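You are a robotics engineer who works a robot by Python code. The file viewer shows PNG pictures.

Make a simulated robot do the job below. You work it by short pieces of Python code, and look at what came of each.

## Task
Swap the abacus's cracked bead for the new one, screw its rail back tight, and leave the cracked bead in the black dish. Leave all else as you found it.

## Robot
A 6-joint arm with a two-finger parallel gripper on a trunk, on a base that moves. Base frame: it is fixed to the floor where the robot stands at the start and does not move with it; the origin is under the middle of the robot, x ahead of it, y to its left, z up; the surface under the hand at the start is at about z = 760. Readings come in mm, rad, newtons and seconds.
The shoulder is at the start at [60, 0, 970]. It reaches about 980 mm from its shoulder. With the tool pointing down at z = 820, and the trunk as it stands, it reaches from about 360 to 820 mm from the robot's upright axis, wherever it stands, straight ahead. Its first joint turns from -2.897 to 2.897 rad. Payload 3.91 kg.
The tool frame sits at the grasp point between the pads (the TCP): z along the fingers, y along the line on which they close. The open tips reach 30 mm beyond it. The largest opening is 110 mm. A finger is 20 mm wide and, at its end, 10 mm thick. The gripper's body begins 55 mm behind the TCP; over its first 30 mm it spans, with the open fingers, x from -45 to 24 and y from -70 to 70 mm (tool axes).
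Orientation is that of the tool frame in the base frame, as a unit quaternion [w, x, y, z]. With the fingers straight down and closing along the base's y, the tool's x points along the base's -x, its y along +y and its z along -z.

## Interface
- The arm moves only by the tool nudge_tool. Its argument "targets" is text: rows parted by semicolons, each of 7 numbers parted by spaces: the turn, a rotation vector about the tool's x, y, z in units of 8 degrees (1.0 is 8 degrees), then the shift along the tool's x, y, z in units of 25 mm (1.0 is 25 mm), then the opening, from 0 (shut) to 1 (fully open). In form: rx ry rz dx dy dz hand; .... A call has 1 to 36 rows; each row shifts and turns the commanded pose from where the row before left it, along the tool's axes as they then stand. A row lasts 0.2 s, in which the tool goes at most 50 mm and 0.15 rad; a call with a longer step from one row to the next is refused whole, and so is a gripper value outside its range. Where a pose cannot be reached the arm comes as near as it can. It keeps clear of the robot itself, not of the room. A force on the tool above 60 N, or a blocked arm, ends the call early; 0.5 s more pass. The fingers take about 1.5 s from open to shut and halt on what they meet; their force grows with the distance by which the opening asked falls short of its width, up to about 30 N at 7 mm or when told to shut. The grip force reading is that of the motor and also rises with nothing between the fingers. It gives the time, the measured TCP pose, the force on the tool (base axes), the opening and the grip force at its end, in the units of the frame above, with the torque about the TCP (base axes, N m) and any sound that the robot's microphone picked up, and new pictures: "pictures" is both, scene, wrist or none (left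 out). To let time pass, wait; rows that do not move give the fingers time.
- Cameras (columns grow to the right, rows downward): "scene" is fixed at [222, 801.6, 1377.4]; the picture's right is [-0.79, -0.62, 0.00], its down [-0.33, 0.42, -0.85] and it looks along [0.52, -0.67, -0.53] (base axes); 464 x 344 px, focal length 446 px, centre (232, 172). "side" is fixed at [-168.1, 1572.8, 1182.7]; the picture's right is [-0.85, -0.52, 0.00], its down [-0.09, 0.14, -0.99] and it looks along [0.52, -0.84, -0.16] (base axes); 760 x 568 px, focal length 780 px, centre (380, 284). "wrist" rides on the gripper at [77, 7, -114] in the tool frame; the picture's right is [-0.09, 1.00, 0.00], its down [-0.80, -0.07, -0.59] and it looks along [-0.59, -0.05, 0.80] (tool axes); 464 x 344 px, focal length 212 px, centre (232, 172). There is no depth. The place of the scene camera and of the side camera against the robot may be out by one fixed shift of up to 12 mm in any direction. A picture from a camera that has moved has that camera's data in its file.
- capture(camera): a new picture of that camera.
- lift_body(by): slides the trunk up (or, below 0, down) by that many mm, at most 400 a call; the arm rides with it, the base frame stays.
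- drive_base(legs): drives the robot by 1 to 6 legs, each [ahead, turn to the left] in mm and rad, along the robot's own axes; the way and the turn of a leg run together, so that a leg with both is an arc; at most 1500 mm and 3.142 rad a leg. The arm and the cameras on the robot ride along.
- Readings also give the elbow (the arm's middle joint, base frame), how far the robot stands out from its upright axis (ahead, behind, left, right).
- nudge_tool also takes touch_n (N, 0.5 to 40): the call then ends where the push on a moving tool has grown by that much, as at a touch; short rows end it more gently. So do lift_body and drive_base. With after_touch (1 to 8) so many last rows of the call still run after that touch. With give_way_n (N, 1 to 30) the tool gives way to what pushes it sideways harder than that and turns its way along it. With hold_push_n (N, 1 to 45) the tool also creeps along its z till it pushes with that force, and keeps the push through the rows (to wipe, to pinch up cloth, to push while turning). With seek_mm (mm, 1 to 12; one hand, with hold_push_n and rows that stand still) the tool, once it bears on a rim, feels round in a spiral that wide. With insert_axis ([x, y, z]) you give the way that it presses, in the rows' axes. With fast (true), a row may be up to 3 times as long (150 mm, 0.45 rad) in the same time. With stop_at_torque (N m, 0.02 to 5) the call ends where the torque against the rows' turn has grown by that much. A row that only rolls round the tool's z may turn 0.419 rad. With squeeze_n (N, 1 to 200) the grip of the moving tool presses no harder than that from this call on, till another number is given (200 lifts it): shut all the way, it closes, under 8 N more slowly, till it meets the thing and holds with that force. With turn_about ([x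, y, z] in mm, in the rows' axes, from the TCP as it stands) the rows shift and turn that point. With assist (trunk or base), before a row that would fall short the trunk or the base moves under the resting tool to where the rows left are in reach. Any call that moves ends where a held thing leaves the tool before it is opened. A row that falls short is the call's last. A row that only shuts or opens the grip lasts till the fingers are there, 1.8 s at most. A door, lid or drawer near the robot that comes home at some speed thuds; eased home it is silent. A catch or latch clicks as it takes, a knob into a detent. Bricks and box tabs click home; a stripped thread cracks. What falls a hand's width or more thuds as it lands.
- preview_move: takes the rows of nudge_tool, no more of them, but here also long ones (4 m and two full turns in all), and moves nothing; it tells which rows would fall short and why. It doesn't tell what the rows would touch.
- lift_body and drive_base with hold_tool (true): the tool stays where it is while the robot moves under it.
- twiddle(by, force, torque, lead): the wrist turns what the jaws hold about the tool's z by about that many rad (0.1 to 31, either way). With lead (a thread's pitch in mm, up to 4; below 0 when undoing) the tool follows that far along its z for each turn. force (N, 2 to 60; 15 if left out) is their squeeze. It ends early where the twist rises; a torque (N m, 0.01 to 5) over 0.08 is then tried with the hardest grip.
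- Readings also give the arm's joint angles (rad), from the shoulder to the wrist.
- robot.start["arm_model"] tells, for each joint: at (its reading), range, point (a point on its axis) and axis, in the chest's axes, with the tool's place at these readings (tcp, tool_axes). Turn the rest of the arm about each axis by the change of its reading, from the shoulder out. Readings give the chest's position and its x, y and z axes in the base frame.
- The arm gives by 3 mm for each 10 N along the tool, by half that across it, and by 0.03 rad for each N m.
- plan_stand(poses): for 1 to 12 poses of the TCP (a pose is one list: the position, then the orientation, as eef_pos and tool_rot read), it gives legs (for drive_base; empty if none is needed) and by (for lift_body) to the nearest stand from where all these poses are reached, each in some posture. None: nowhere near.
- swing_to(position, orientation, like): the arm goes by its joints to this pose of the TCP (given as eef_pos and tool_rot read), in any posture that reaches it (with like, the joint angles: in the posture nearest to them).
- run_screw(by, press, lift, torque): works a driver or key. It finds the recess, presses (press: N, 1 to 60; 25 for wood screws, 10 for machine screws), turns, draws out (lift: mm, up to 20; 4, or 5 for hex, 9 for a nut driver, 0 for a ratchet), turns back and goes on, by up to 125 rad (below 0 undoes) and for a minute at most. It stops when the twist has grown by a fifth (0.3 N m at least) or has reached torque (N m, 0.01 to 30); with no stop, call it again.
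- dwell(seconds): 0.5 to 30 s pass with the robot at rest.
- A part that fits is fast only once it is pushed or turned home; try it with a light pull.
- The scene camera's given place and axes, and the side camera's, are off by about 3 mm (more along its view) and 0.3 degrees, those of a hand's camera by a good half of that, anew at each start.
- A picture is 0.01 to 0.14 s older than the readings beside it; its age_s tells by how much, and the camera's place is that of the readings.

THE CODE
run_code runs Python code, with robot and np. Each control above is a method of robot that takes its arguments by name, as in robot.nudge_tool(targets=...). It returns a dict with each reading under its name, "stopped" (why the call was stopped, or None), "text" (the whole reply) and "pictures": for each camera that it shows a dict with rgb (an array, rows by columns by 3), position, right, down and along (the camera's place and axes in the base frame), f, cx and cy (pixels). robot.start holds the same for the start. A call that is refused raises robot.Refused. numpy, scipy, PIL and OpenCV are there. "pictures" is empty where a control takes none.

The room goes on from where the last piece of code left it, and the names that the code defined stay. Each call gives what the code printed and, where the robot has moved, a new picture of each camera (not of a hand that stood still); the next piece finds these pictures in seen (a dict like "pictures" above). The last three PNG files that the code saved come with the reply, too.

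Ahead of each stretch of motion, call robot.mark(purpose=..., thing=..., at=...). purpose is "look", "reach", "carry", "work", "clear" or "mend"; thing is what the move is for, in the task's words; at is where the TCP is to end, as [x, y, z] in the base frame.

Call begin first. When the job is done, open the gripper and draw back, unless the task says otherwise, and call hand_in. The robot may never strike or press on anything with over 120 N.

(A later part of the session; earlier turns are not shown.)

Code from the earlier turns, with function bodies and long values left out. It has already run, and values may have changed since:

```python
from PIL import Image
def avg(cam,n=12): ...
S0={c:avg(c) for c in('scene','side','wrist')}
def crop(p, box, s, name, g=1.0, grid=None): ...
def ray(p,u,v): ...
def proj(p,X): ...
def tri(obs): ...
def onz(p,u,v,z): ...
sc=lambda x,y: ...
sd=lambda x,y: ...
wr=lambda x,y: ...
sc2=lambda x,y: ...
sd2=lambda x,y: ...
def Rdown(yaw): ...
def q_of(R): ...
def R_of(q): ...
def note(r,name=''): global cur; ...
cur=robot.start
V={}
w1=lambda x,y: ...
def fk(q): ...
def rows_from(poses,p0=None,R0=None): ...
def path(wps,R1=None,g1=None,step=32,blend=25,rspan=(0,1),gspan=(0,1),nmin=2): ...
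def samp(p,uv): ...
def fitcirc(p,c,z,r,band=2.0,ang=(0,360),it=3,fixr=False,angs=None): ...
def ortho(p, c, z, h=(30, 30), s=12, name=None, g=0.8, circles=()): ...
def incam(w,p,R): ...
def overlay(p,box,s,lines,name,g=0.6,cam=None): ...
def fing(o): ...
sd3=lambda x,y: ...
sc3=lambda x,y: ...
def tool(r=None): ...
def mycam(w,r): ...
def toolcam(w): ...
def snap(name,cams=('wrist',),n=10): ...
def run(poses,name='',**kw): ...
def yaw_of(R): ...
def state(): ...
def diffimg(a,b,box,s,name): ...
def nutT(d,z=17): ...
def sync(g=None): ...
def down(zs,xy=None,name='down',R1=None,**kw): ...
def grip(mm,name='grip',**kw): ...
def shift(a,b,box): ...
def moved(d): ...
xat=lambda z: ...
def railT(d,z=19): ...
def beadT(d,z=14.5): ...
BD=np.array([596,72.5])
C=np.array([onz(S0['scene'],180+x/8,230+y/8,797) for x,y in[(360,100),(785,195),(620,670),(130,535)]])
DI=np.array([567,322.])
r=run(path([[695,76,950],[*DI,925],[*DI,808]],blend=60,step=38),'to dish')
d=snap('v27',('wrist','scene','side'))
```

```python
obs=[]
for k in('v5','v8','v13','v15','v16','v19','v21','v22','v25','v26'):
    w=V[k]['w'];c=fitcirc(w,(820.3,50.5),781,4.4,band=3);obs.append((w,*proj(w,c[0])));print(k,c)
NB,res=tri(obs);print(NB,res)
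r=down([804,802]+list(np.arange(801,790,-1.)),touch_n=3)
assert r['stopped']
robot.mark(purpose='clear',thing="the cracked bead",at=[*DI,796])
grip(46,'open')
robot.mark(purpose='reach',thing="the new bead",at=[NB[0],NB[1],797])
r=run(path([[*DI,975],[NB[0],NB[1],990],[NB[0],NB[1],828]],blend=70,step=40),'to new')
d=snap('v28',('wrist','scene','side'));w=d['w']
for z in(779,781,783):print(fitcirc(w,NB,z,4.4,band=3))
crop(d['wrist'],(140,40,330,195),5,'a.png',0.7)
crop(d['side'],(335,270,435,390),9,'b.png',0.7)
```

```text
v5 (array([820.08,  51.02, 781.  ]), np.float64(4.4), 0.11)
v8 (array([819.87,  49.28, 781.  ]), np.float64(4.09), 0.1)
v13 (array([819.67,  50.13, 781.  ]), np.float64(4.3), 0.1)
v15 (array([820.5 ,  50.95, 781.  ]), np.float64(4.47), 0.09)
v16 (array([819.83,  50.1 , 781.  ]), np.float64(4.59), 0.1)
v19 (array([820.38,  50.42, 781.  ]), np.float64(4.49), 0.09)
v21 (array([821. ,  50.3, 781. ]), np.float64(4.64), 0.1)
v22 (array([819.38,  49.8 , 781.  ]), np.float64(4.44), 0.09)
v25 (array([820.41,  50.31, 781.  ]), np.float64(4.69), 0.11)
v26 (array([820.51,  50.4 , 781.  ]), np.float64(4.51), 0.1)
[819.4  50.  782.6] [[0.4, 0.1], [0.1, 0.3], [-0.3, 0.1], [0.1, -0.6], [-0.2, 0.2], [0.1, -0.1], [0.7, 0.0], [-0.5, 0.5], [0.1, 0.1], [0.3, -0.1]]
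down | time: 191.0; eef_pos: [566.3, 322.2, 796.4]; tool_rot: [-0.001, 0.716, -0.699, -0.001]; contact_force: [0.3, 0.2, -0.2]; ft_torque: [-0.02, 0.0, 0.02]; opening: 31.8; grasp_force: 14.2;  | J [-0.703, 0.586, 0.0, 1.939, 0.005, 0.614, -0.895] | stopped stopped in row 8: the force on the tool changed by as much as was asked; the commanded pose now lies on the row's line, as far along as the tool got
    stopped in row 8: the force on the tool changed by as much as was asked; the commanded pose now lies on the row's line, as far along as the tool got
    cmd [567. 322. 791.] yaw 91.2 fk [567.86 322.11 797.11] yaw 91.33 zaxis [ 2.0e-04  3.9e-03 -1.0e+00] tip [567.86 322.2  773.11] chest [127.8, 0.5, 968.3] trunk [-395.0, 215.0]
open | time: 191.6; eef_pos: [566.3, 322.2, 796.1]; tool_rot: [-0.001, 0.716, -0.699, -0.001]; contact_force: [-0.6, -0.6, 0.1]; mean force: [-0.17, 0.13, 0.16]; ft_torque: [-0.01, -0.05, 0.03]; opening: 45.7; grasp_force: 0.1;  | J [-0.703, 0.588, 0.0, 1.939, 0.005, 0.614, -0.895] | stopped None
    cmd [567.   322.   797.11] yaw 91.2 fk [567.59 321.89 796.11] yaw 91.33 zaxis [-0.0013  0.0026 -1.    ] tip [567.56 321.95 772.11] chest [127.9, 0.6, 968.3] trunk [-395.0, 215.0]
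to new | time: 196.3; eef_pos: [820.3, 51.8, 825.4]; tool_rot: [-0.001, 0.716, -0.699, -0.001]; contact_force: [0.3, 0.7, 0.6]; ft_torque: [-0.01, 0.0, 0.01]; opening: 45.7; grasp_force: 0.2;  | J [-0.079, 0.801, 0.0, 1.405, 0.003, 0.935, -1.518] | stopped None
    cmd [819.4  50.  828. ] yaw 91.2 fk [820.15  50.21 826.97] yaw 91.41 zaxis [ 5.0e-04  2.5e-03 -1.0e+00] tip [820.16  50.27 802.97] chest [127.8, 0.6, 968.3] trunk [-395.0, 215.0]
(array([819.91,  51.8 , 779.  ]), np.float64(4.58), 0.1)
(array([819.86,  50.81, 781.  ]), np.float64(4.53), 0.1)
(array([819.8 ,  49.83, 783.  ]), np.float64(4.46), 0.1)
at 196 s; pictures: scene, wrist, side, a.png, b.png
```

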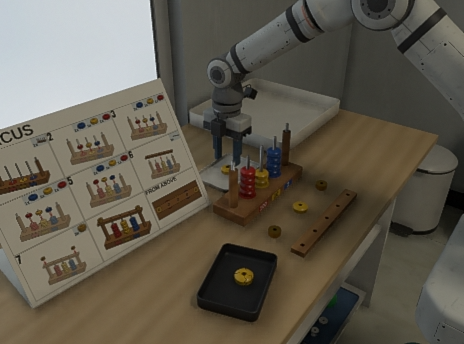

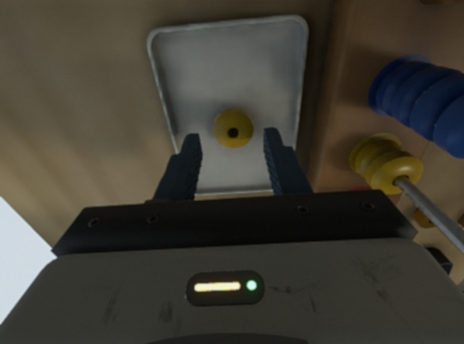

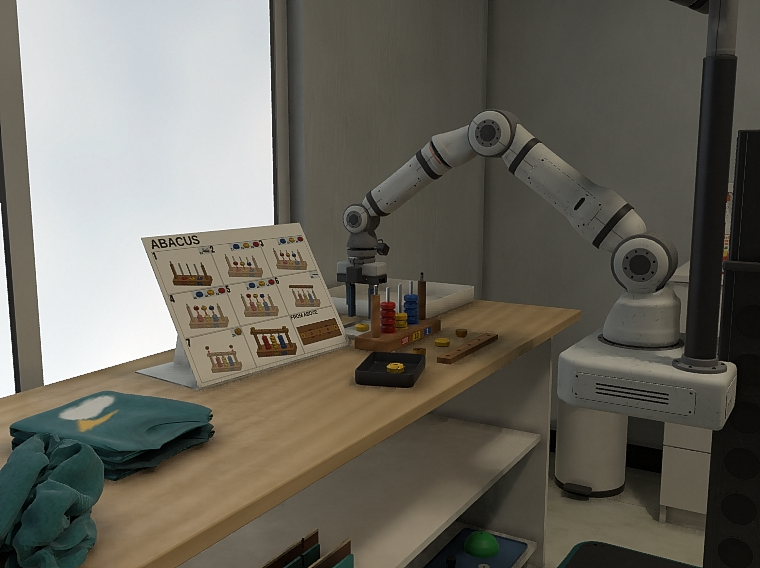

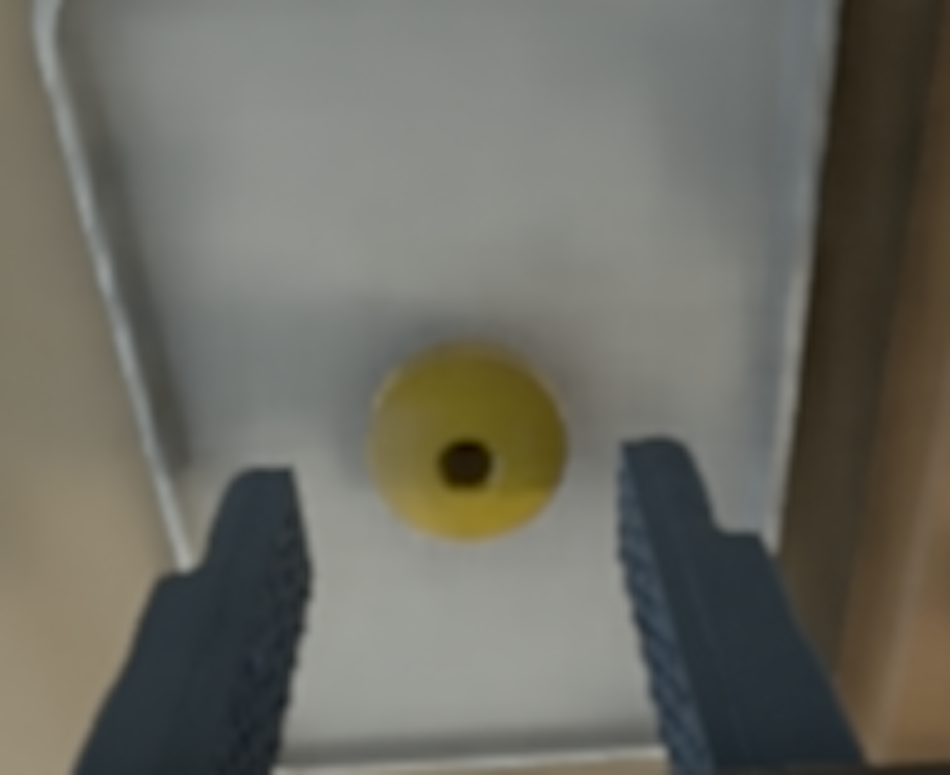

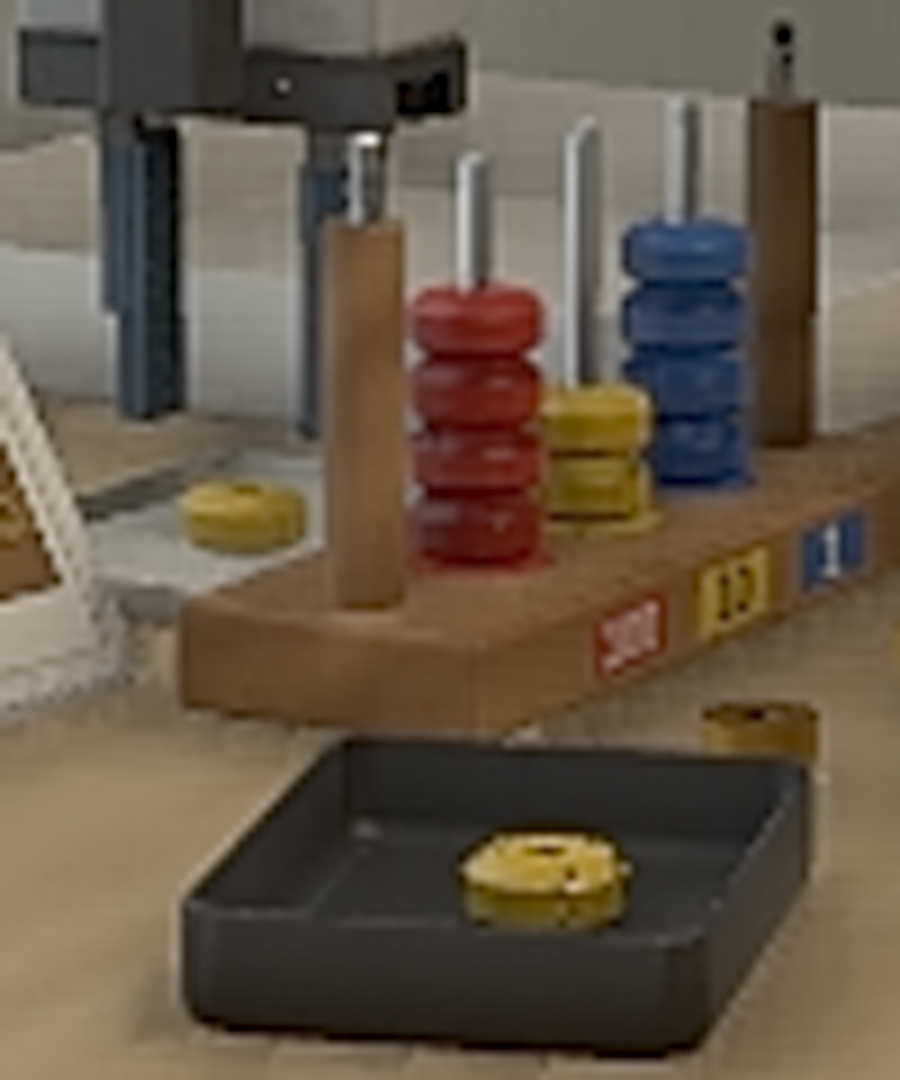

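```python
r=run(path([[819.3,50.2,797.8]],g1=42/110,step=14),'down new')
grip(0,'close',squeeze_n=15)
assert 30<cur['opening']<35
d=snap('v29');beadT(d,16)
robot.mark(purpose='carry',thing="the new bead",at=[703.5,73.1,857])
r=run(path([[819.3,50.2,945],[703.5,73.1,962],[703.5,73.1,931]],blend=50),'over rod')
d=snap('v30',('wrist','scene','side'));beadT(d,16);moved(d)
def tips(d):
    w=d['w'];o=[fitcirc(w,c,891,2.6,band=1.2) for c in[(704.7,18.4)]]+[fitcirc(w,(704.9,18.7),850,17.3,band=2.5,ang=(-100,100))];print('  blue',o);return o
for k in('v19','v22','v26','v30'): tips(V[k])
A=crop(V['v26']['wrist'],(185,20,285,200),6,None,0.7);B=crop(d['wrist'],(185,20,285,200),6,None,0.7);Image.fromarray(np.hstack([A,B])).save('a.png')
crop(d['side'],(365,255,435,325),14,'b.png',0.7)
crop(d['scene'],(230,110,300,180),14,'c.png',0.7)
```

```text
down new | time: 197.4; eef_pos: [820.2, 50.1, 796.4]; tool_rot: [-0.001, 0.716, -0.699, -0.001]; contact_force: [1.2, 0.5, 0.0]; ft_torque: [0.02, 0.01, 0.01]; opening: 42.8; grasp_force: 0.2;  | J [-0.079, 0.843, 0.0, 1.414, 0.003, 0.887, -1.518] | stopped None
    cmd [819.3  50.2 797.8] yaw 91.2 fk [819.76  50.16 797.5 ] yaw 91.40 zaxis [-0.0025  0.0021 -1.    ] tip [819.7   50.22 773.5 ] chest [127.9, 0.5, 968.3] trunk [-395.0, 215.0]
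close | time: 198.4; eef_pos: [820.2, 50.3, 798.0]; tool_rot: [0.0, 0.716, -0.698, 0.001]; contact_force: [-0.1, -0.1, -0.1]; mean force: [-0.12, -0.17, 0.04]; ft_torque: [-0.01, -0.03, -0.02]; opening: 31.7; grasp_force: 14.6;  | J [-0.082, 0.841, 0.0, 1.415, -0.003, 0.885, -1.511] | stopped None
    cmd [819.3  50.2 797.8] yaw 91.2 fk [820.03  51.14 798.46] yaw 91.39 zaxis [ 9.0e-04 -2.3e-03 -1.0e+00] tip [820.05  51.08 774.46] chest [127.9, 0.5, 968.3] trunk [-395.0, 215.0]
  bead in tool [(array([ 1.42, -0.22, 16.  ]), np.float64(3.93), 0.06), (array([ 0.98, -0.28, 16.  ]), np.float64(4.2), 0.09)]
over rod | time: 201.1; eef_pos: [702.1, 73.6, 932.6]; tool_rot: [0.0, 0.716, -0.698, 0.002]; contact_force: [0.2, 1.3, 0.2]; ft_torque: [-0.01, 0.02, 0.02]; opening: 31.6; grasp_force: 14.4;  | J [-0.143, 0.414, 0.0, 1.775, -0.003, 0.951, -1.45] | stopped None
    cmd [703.5  73.1 931. ] yaw 91.2 fk [702.3   73.19 932.14] yaw 91.38 zaxis [ 0.002  -0.0022 -1.    ] tip [702.35  73.14 908.14] chest [127.8, 0.5, 968.3] trunk [-395.0, 215.0]
  bead in tool [(array([ 1.54, -0.31, 16.  ]), np.float64(3.94), 0.07), (array([ 0.62, -0.9 , 16.  ]), np.float64(4.74), 0.17)]
scene {'lab1': [-0.51, -0.34], 'lab100': [-0.61, -0.35], 'cornerL': [-0.5, -0.34]}
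side {'lab1': [-0.72, -0.07], 'lab100': [-0.78, -0.12], 'postL': [-0.89, 0.11], 'postR': [-0.35, 0.3]}
  blue [(array([703.91,  18.76, 891.  ]), np.float64(3.05), 0.09), (array([705.17,  19.06, 850.  ]), np.float64(17.43), 0.17)]
  blue [(array([704.12,  17.48, 891.  ]), np.float64(4.13), 0.12), (array([704.7 ,  18.64, 850.  ]), np.float64(17.36), 0.09)]
  blue [(array([703.83,  18.7 , 891.  ]), np.float64(3.24), 0.2), (array([705.1 ,  19.06, 850.  ]), np.float64(17.65), 0.09)]
  blue [(array([704.05,  19.42, 891.  ]), np.float64(3.01), 0.16), (array([705.2 ,  19.48, 850.  ]), np.float64(17.27), 0.16)]
at 201 s; pictures: scene, wrist, side, a.png, b.png, c.png
```

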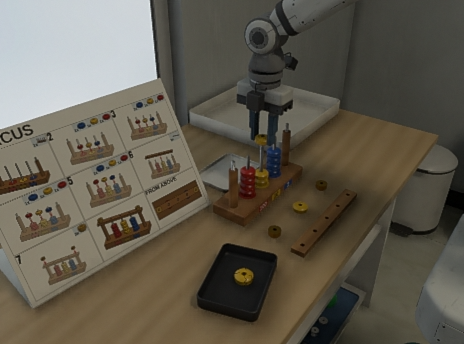

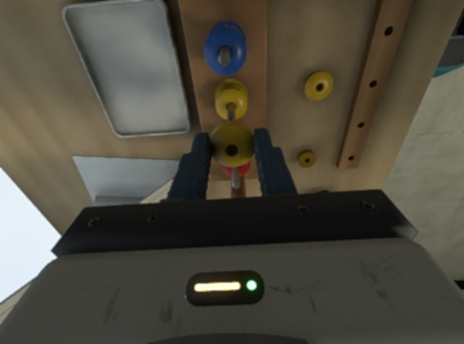

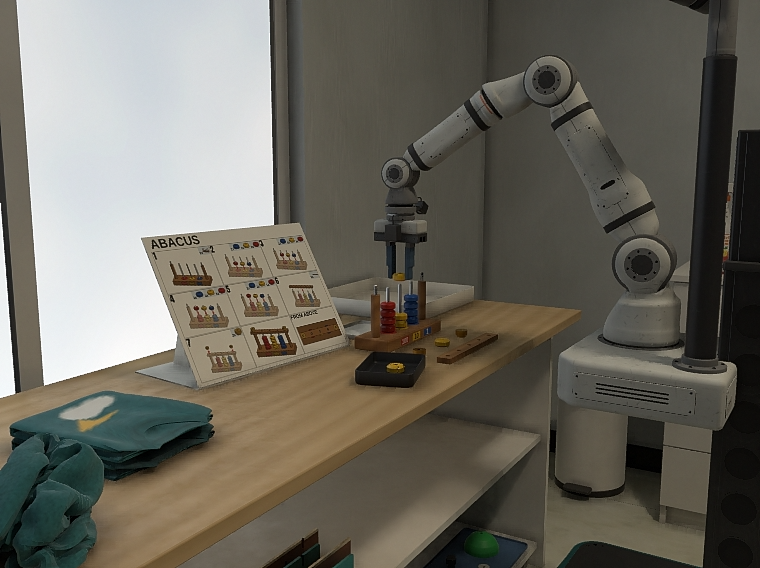

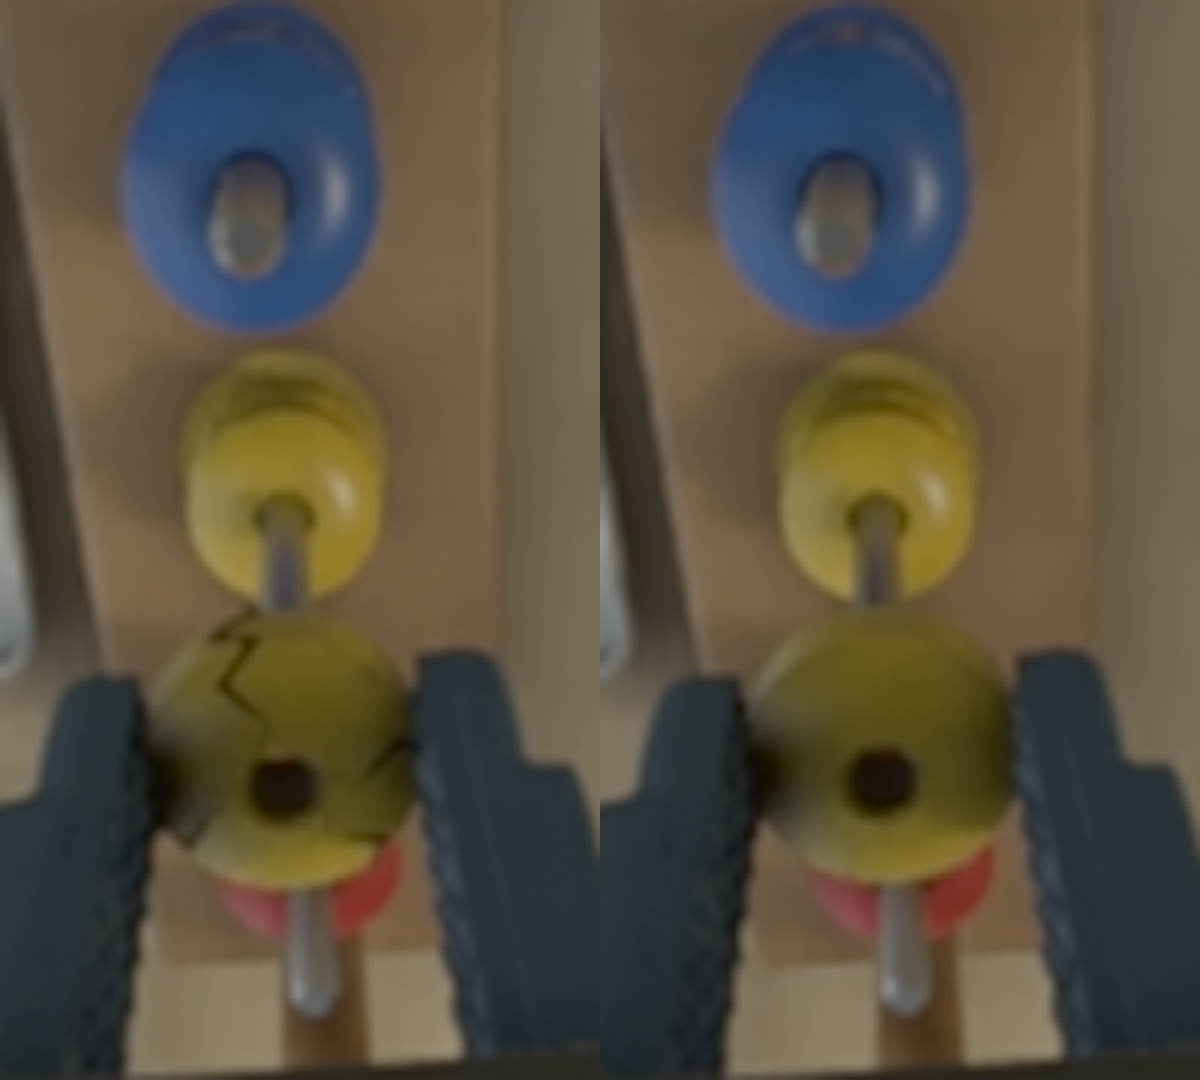

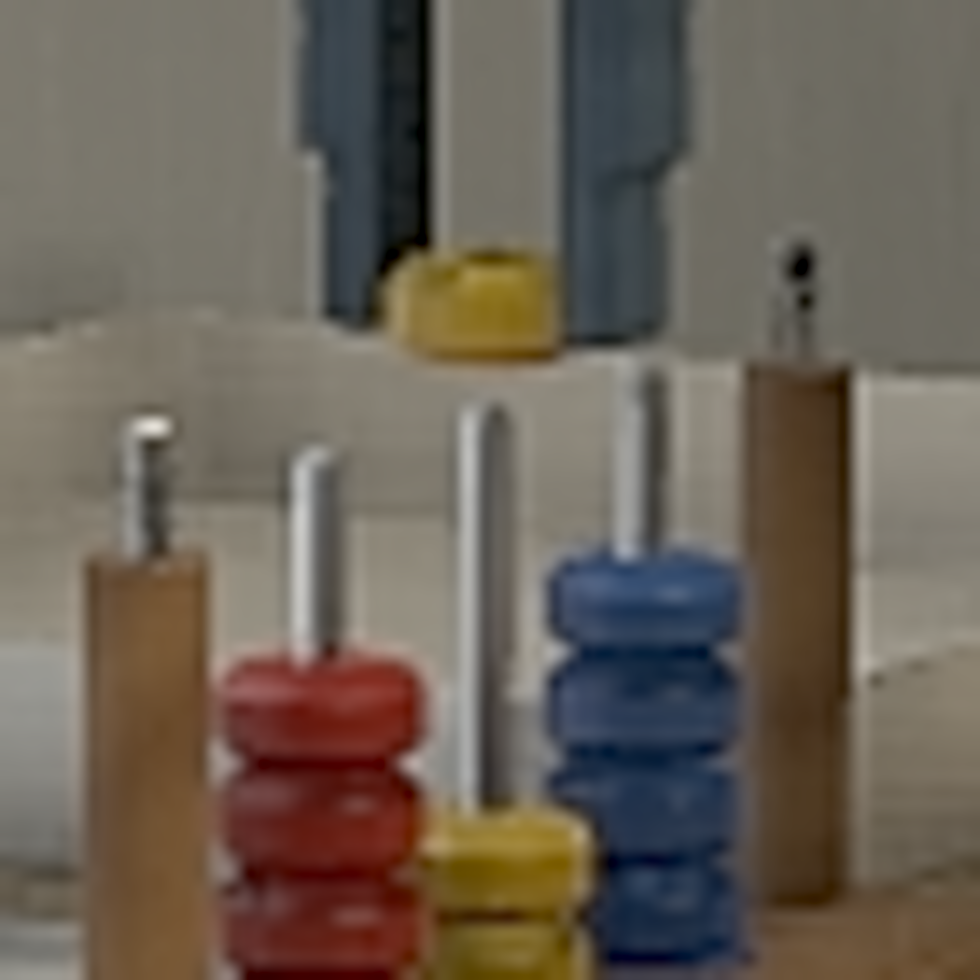

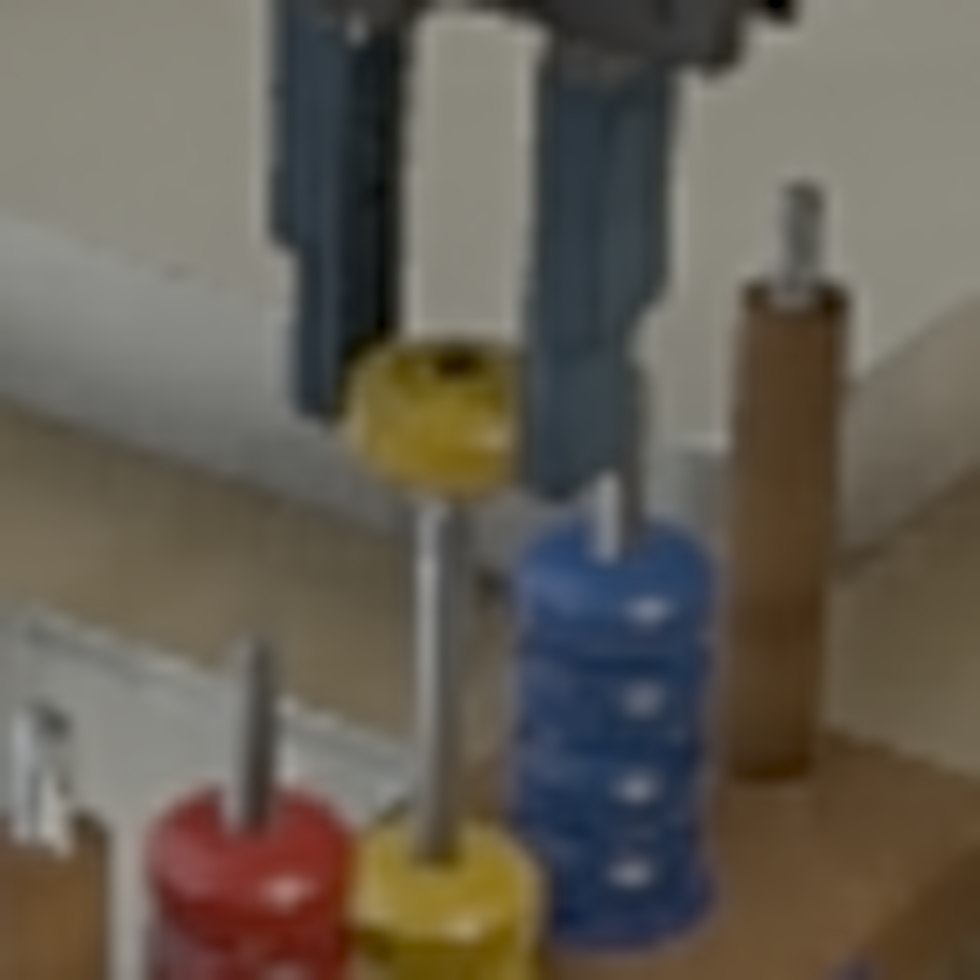

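```python
r=down([929,927,925.5,924,922.5,921,919,916]+list(np.arange(911,864,-5.))+[862,860,858.5,857.5,856.5,855.5,854.5],xy=(704.1,73.9),touch_n=3)
d=snap('v31',('wrist','scene','side'));moved(d)
crop(d['wrist'],(140,40,330,215),5,'a.png',0.7)
crop(d['side'],(365,270,435,345),14,'b.png',0.7)
```

```text
down | time: 202.9; eef_pos: [703.6, 74.3, 922.8]; tool_rot: [0.001, 0.716, -0.698, 0.001]; contact_force: [-1.4, -0.3, -0.3]; ft_torque: [-0.06, -0.01, 0.02]; opening: 31.6; grasp_force: 14.6;  | J [-0.145, 0.431, 0.0, 1.777, -0.005, 0.934, -1.449] | stopped stopped in row 7: the force on the tool changed by as much as was asked; the commanded pose now lies on the row's line, as far along as the tool got
    stopped in row 7: the force on the tool changed by as much as was asked; the commanded pose now lies on the row's line, as far along as the tool got
    cmd [704.1  73.9 854.5] yaw 91.2 fk [704.16  74.19 922.65] yaw 91.51 zaxis [ 3.e-04 -4.e-03 -1.e+00] tip [704.17  74.09 898.65] chest [127.8, 0.5, 968.2] trunk [-395.0, 215.0]
scene {'lab1': [-0.48, -0.44], 'lab100': [-0.65, -0.29], 'cornerL': [-0.5, -0.35]}
side {'lab1': [-0.74, -0.12], 'lab100': [-0.81, -0.08], 'postL': [-0.8, 0.12], 'postR': [-0.38, 0.33]}
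at 203 s; pictures: scene, wrist, side, a.png, b.png
```

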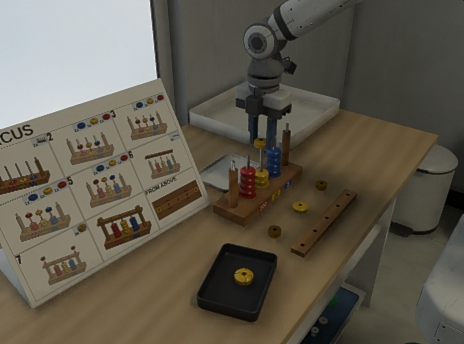

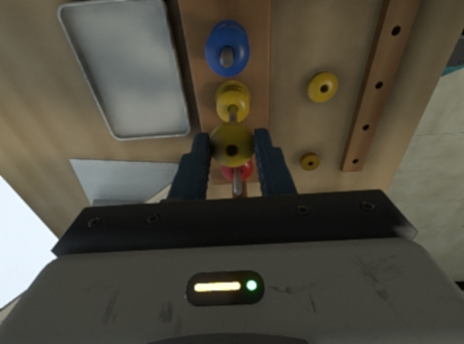

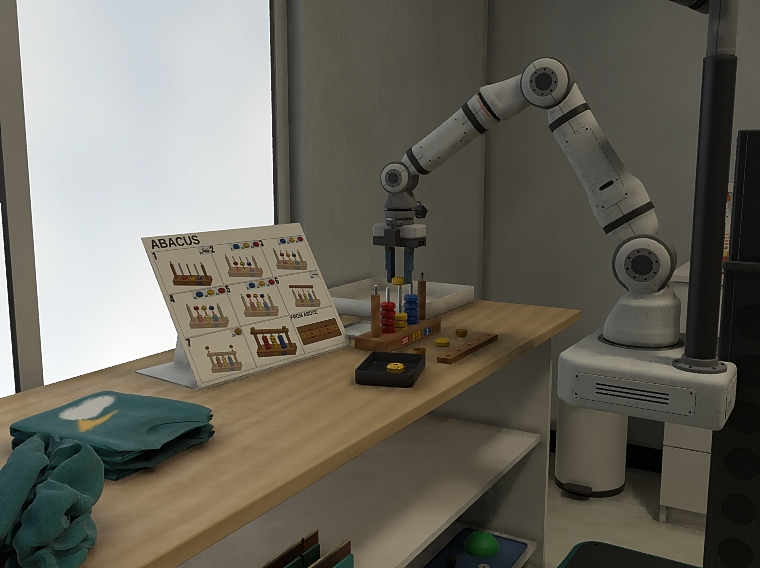

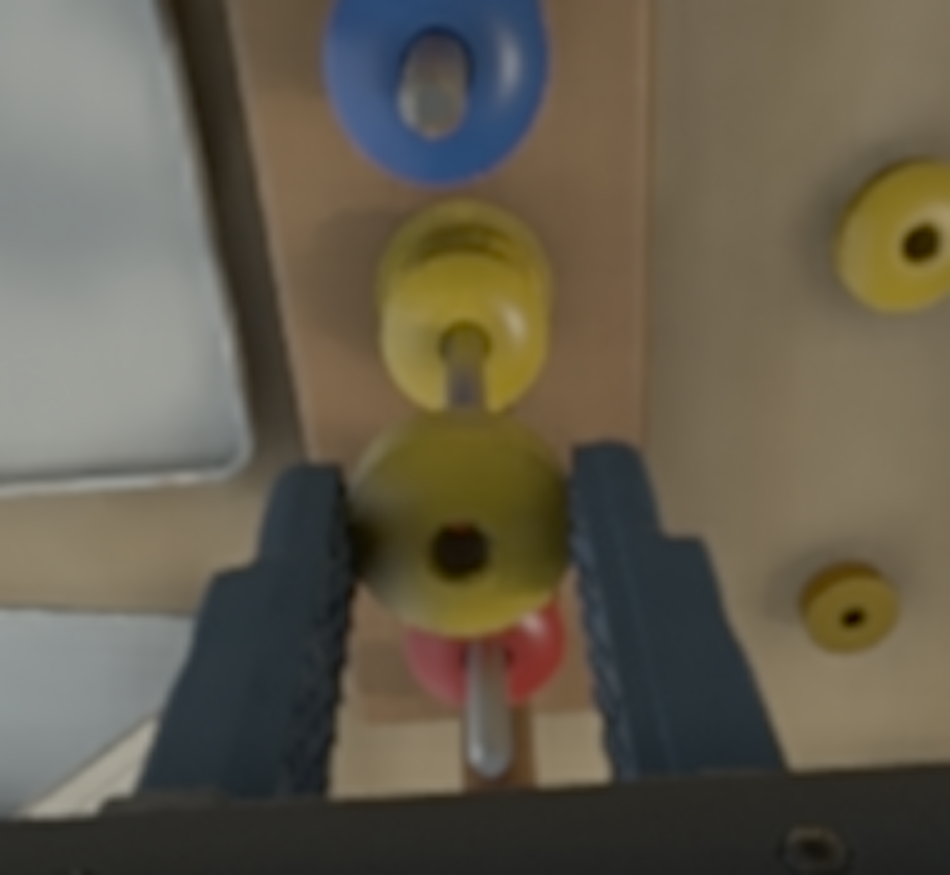

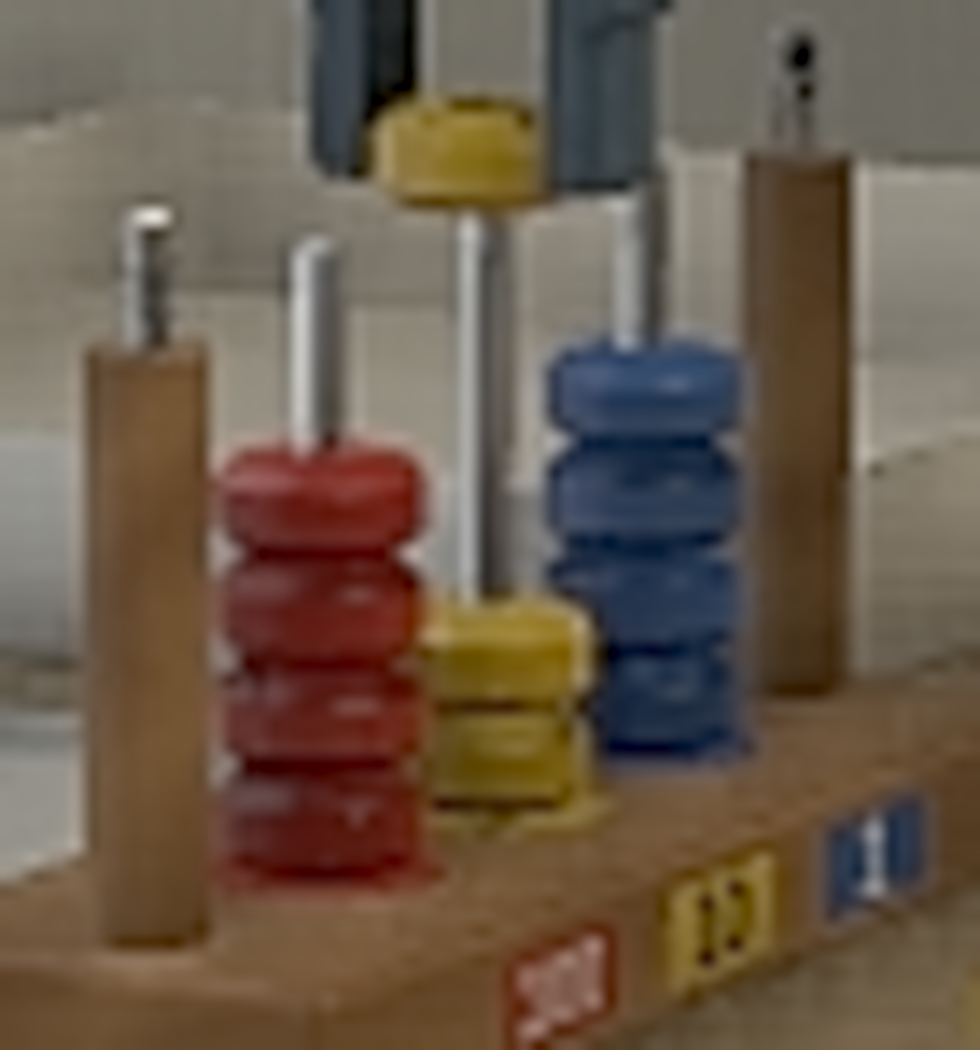

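```python
r=down([922.6,921.5,920,918,915]+list(np.arange(911,864,-5.))+[862,860,858.5,857.5,856.5,855.5,854.5],xy=(702.9,73.2),touch_n=3.5)
d=snap('v32',('wrist','scene','side'));moved(d)
crop(d['wrist'],(140,40,330,215),5,'a.png',0.7)
crop(d['side'],(365,270,435,345),14,'b.png',0.7)
```

```text
down | time: 205.4; eef_pos: [704.3, 74.6, 901.3]; tool_rot: [0.0, 0.716, -0.698, 0.002]; contact_force: [0.0, -0.2, -1.4]; ft_torque: [0.0, 0.02, 0.03]; opening: 31.6; grasp_force: 14.1;  | J [-0.143, 0.456, 0.0, 1.803, -0.005, 0.881, -1.449] | stopped stopped in row 10: the force on the tool changed by as much as was asked; the commanded pose now lies on the row's line, as far along as the tool got
    stopped in row 10: the force on the tool changed by as much as was asked; the commanded pose now lies on the row's line, as far along as the tool got
    cmd [702.9  73.2 854.5] yaw 91.2 fk [703.27  73.04 901.45] yaw 91.40 zaxis [ 0.0022 -0.0036 -1.    ] tip [703.32  72.95 877.45] chest [128.4, 0.6, 969.2] trunk [-395.0, 215.0]
scene {'lab1': [-0.51, -0.44], 'lab100': [-0.68, -0.28], 'cornerL': [-0.48, -0.33]}
side {'lab1': [-0.75, -0.12], 'lab100': [-0.84, -0.07], 'postL': [-0.87, 0.09], 'postR': [-0.38, 0.35]}
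at 205 s; pictures: scene, wrist, side, a.png, b.png
```

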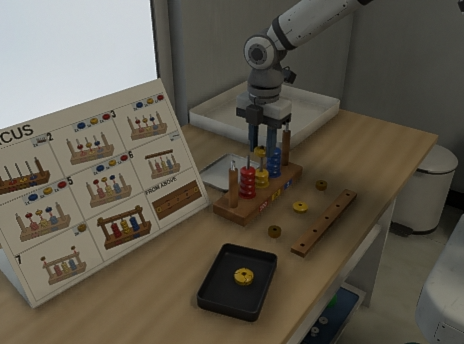

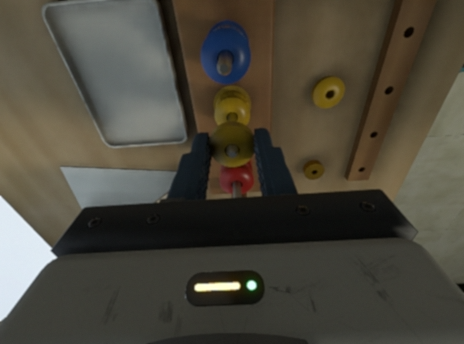

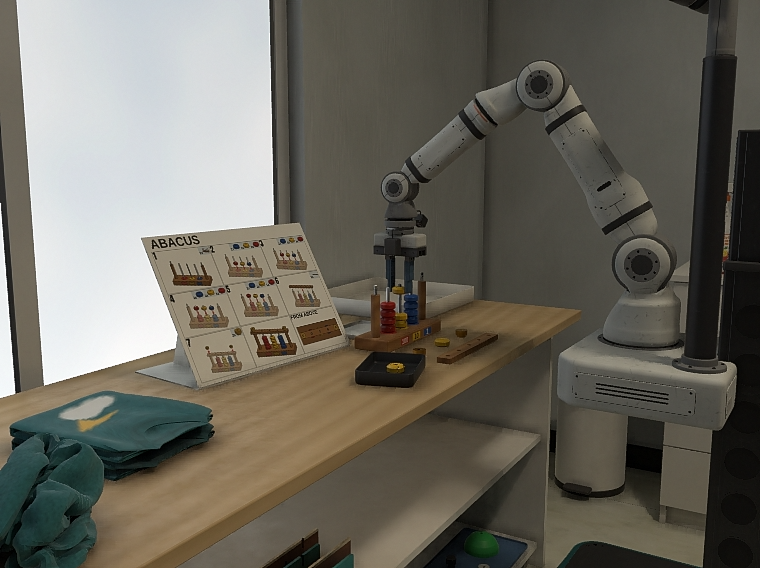

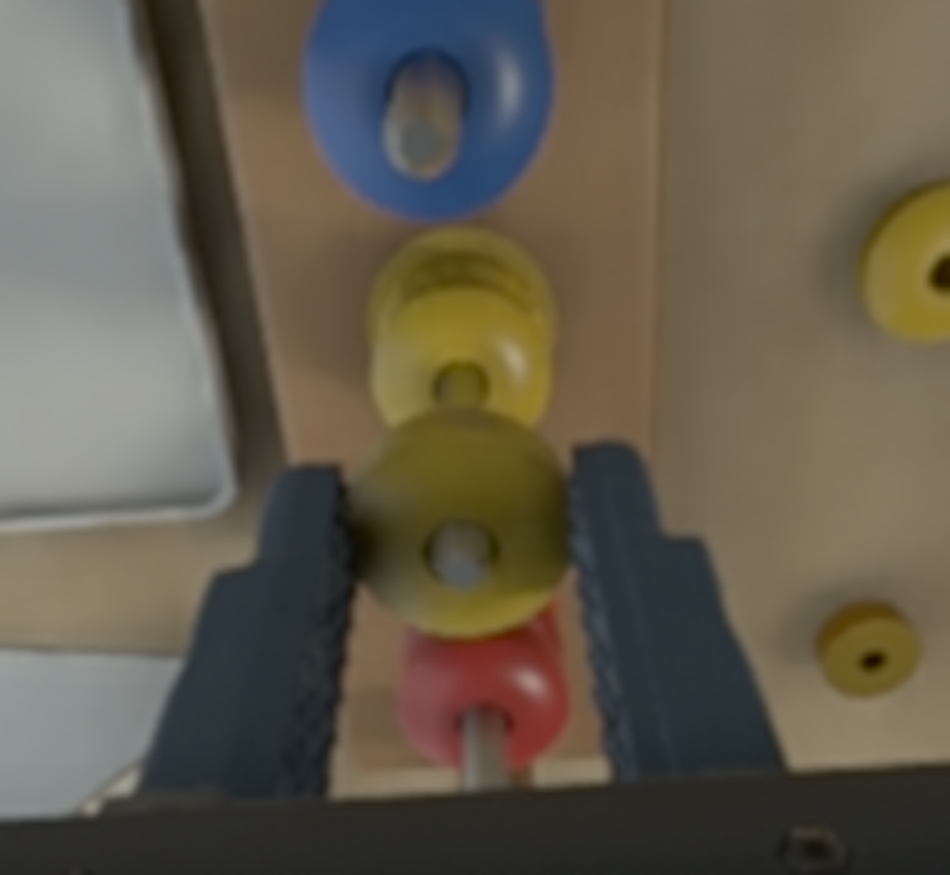

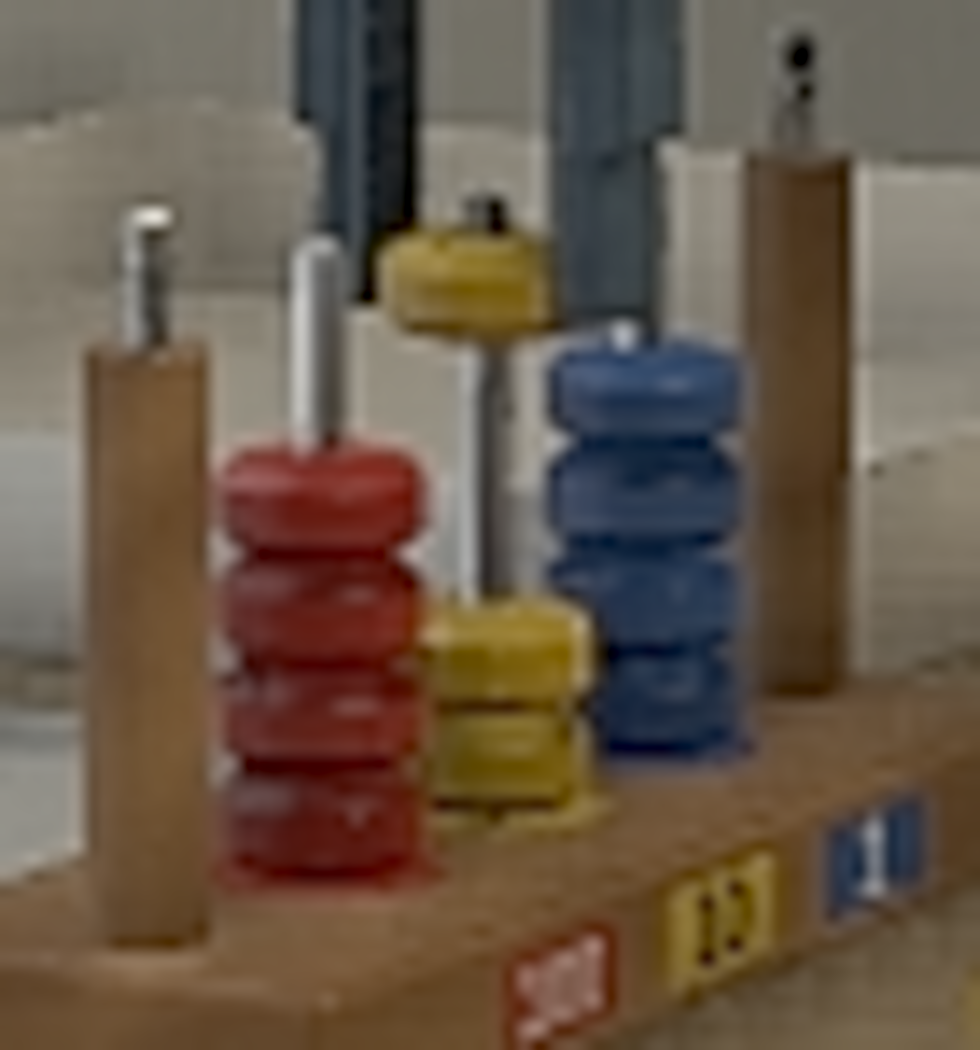

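```python
r=down(list(np.arange(899,864,-4.))+[863,860.5,859,858,857,856,855],xy=(702.7,73.0),touch_n=6)
d=snap('v33',('wrist','scene','side'));moved(d)
crop(d['wrist'],(140,40,330,215),5,'a.png',0.7)
crop(d['side'],(365,270,435,345),14,'b.png',0.7)
```

```text
down | time: 209.3; eef_pos: [702.2, 73.0, 857.9]; tool_rot: [0.0, 0.716, -0.698, 0.002]; contact_force: [0.0, -0.3, 1.0]; ft_torque: [-0.02, -0.04, 0.0]; opening: 31.6; grasp_force: 14.2;  | J [-0.143, 0.518, 0.0, 1.838, -0.005, 0.784, -1.45] | stopped stopped in row 16: the force on the tool changed by as much as was asked; the commanded pose now lies on the row's line, as far along as the tool got
    stopped in row 16: the force on the tool changed by as much as was asked; the commanded pose now lies on the row's line, as far along as the tool got
    cmd [702.7  73.  855. ] yaw 91.2 fk [702.7   73.02 858.74] yaw 91.48 zaxis [ 0.0022 -0.0033 -1.    ] tip [702.75  72.95 834.74] chest [128.1, 0.6, 969.1] trunk [-395.0, 215.0]
scene {'lab1': [-0.52, -0.41], 'lab100': [-0.67, -0.27], 'cornerL': [-0.48, -0.33]}
side {'lab1': [-0.75, -0.13], 'lab100': [-0.85, -0.07], 'postL': [-0.87, 0.07], 'postR': [-0.4, 0.71]}
at 209 s; pictures: scene, wrist, side, a.png, b.png
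```

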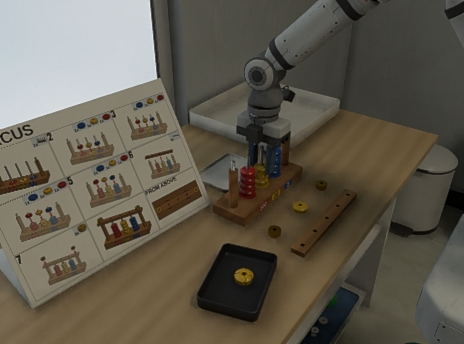

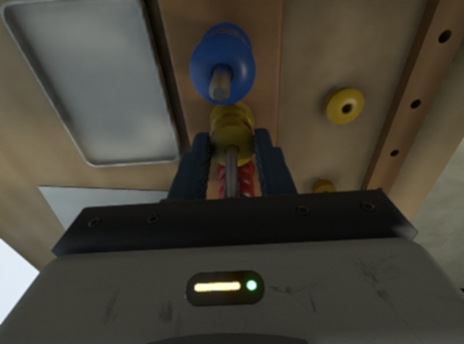

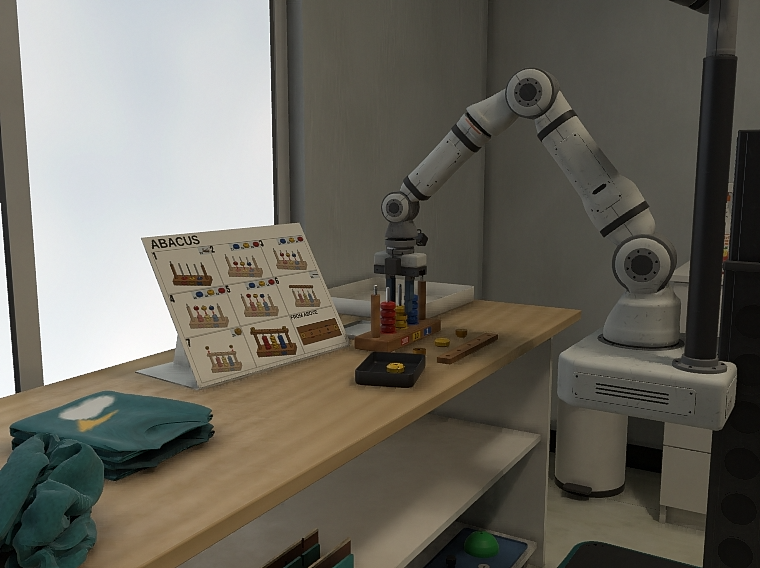

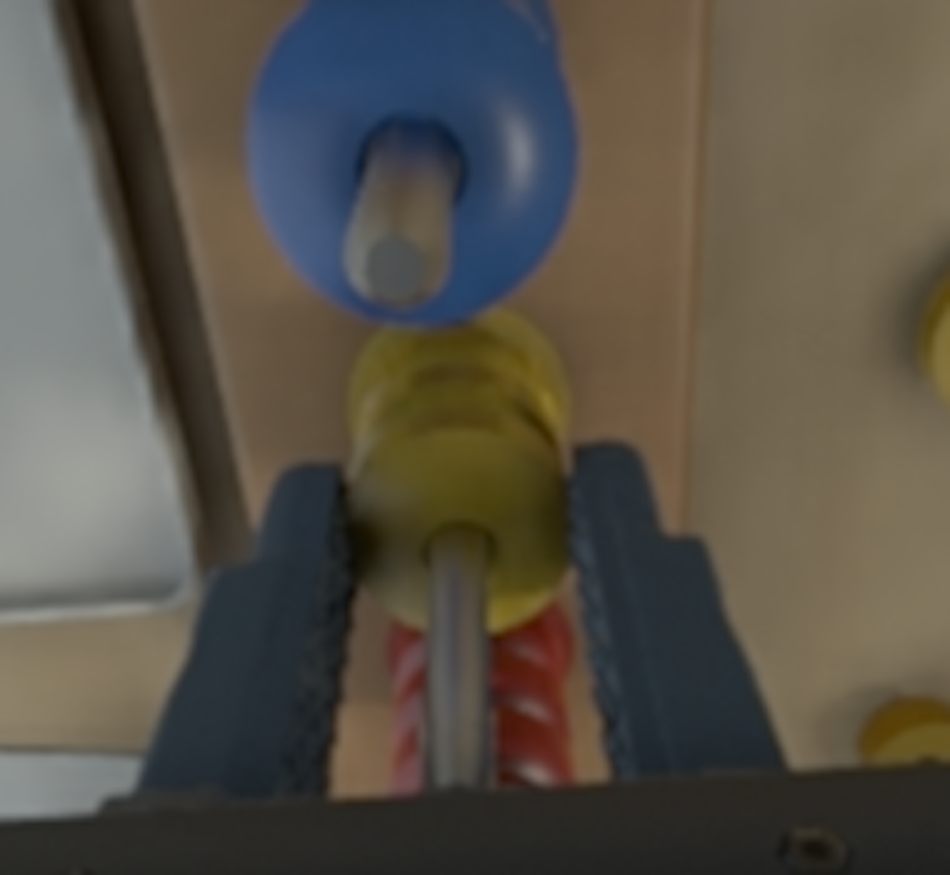

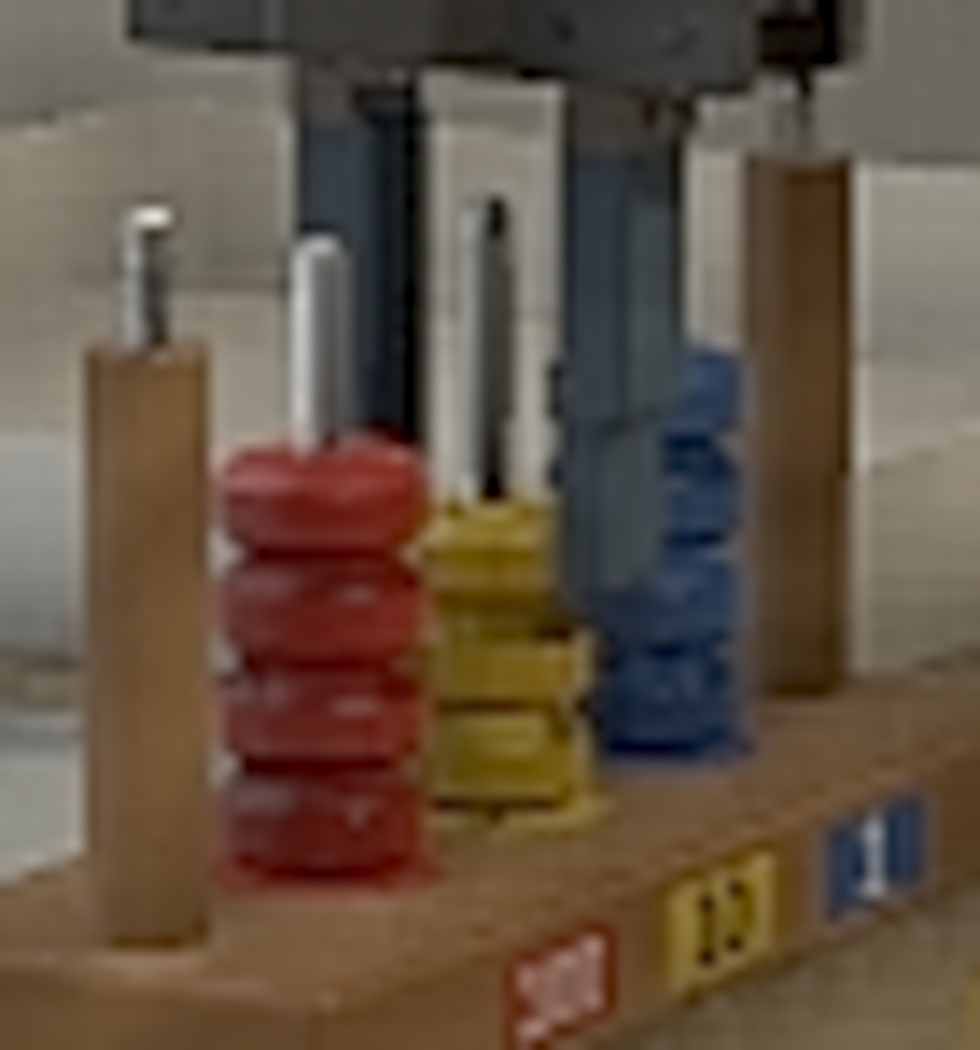

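```python
robot.mark(purpose='clear',thing="the new bead",at=[702.7,73,858])
grip(46,'open')
robot.mark(purpose='reach',thing="the top yellow bead",at=[595,71,793])
r=run(path([[702.7,73,955],[595,71.6,925],[595,71.6,793.8]],blend=40),'to bead')
d=snap('v34');o=beadT(d,16.5)
assert np.abs(o[1][0][:2]).max()<2.5
grip(0,'close',squeeze_n=15)
assert 30<cur['opening']<35
d=snap('v35');beadT(d,tool()[0][2]-776.5)
robot.mark(purpose='carry',thing="the top yellow bead",at=[703,73,875])
r=run(path([[595,71.6,930],[702.9,72.9,960],[702.9,72.9,930]],blend=45),'over rod')
d=snap('v36',('wrist','scene','side'));beadT(d,16.5);moved(d);tips(d)
A=crop(V['v30']['wrist'],(185,20,285,200),6,None,0.7);B=crop(d['wrist'],(185,20,285,200),6,None,0.7);Image.fromarray(np.hstack([A,B])).save('a.png')
crop(d['side'],(365,255,435,325),14,'b.png',0.7)
```

```text
open | time: 209.9; eef_pos: [702.2, 73.1, 857.6]; tool_rot: [0.0, 0.716, -0.698, 0.002]; contact_force: [0.3, -1.0, 0.0]; mean force: [0.06, 0.16, 0.54]; ft_torque: [0.0, 0.01, -0.01]; opening: 45.9; grasp_force: 0.2;  | J [-0.143, 0.52, 0.0, 1.838, -0.005, 0.784, -1.449] | stopped None
    cmd [702.7   73.   858.74] yaw 91.2 fk [702.48  72.99 857.7 ] yaw 91.42 zaxis [ 2.0e-04 -3.6e-03 -1.0e+00] tip [702.48  72.91 833.7 ] chest [128.2, 0.6, 969.1] trunk [-395.0, 215.0]
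to bead | time: 213.0; eef_pos: [593.1, 71.6, 791.1]; tool_rot: [0.0, 0.716, -0.698, 0.002]; contact_force: [-0.5, 0.6, 0.2]; ft_torque: [-0.01, 0.04, -0.06]; opening: 45.9; grasp_force: 0.1;  | J [-0.175, 0.463, 0.0, 2.215, -0.007, 0.463, -1.414] | stopped None
    cmd [595.   71.6 793.8] yaw 91.2 fk [593.98  70.76 791.69] yaw 91.41 zaxis [ 0.0012 -0.003  -1.    ] tip [594.01  70.69 767.69] chest [128.0, 0.6, 969.2] trunk [-395.0, 215.0]
  bead in tool [(array([-2.24, -2.59, 16.5 ]), np.float64(5.06), 0.11), (array([-2.26, -2.58, 16.5 ]), np.float64(5.04), 0.11)]
Traceback (most recent call last):
  File "code37", line 7, in <module>
    assert np.abs(o[1][0][:2]).max()<2.5
           ^^^^^^^^^^^^^^^^^^^^^^^^^^^^^
AssertionError
at 213 s; pictures: scene, wrist, side
```

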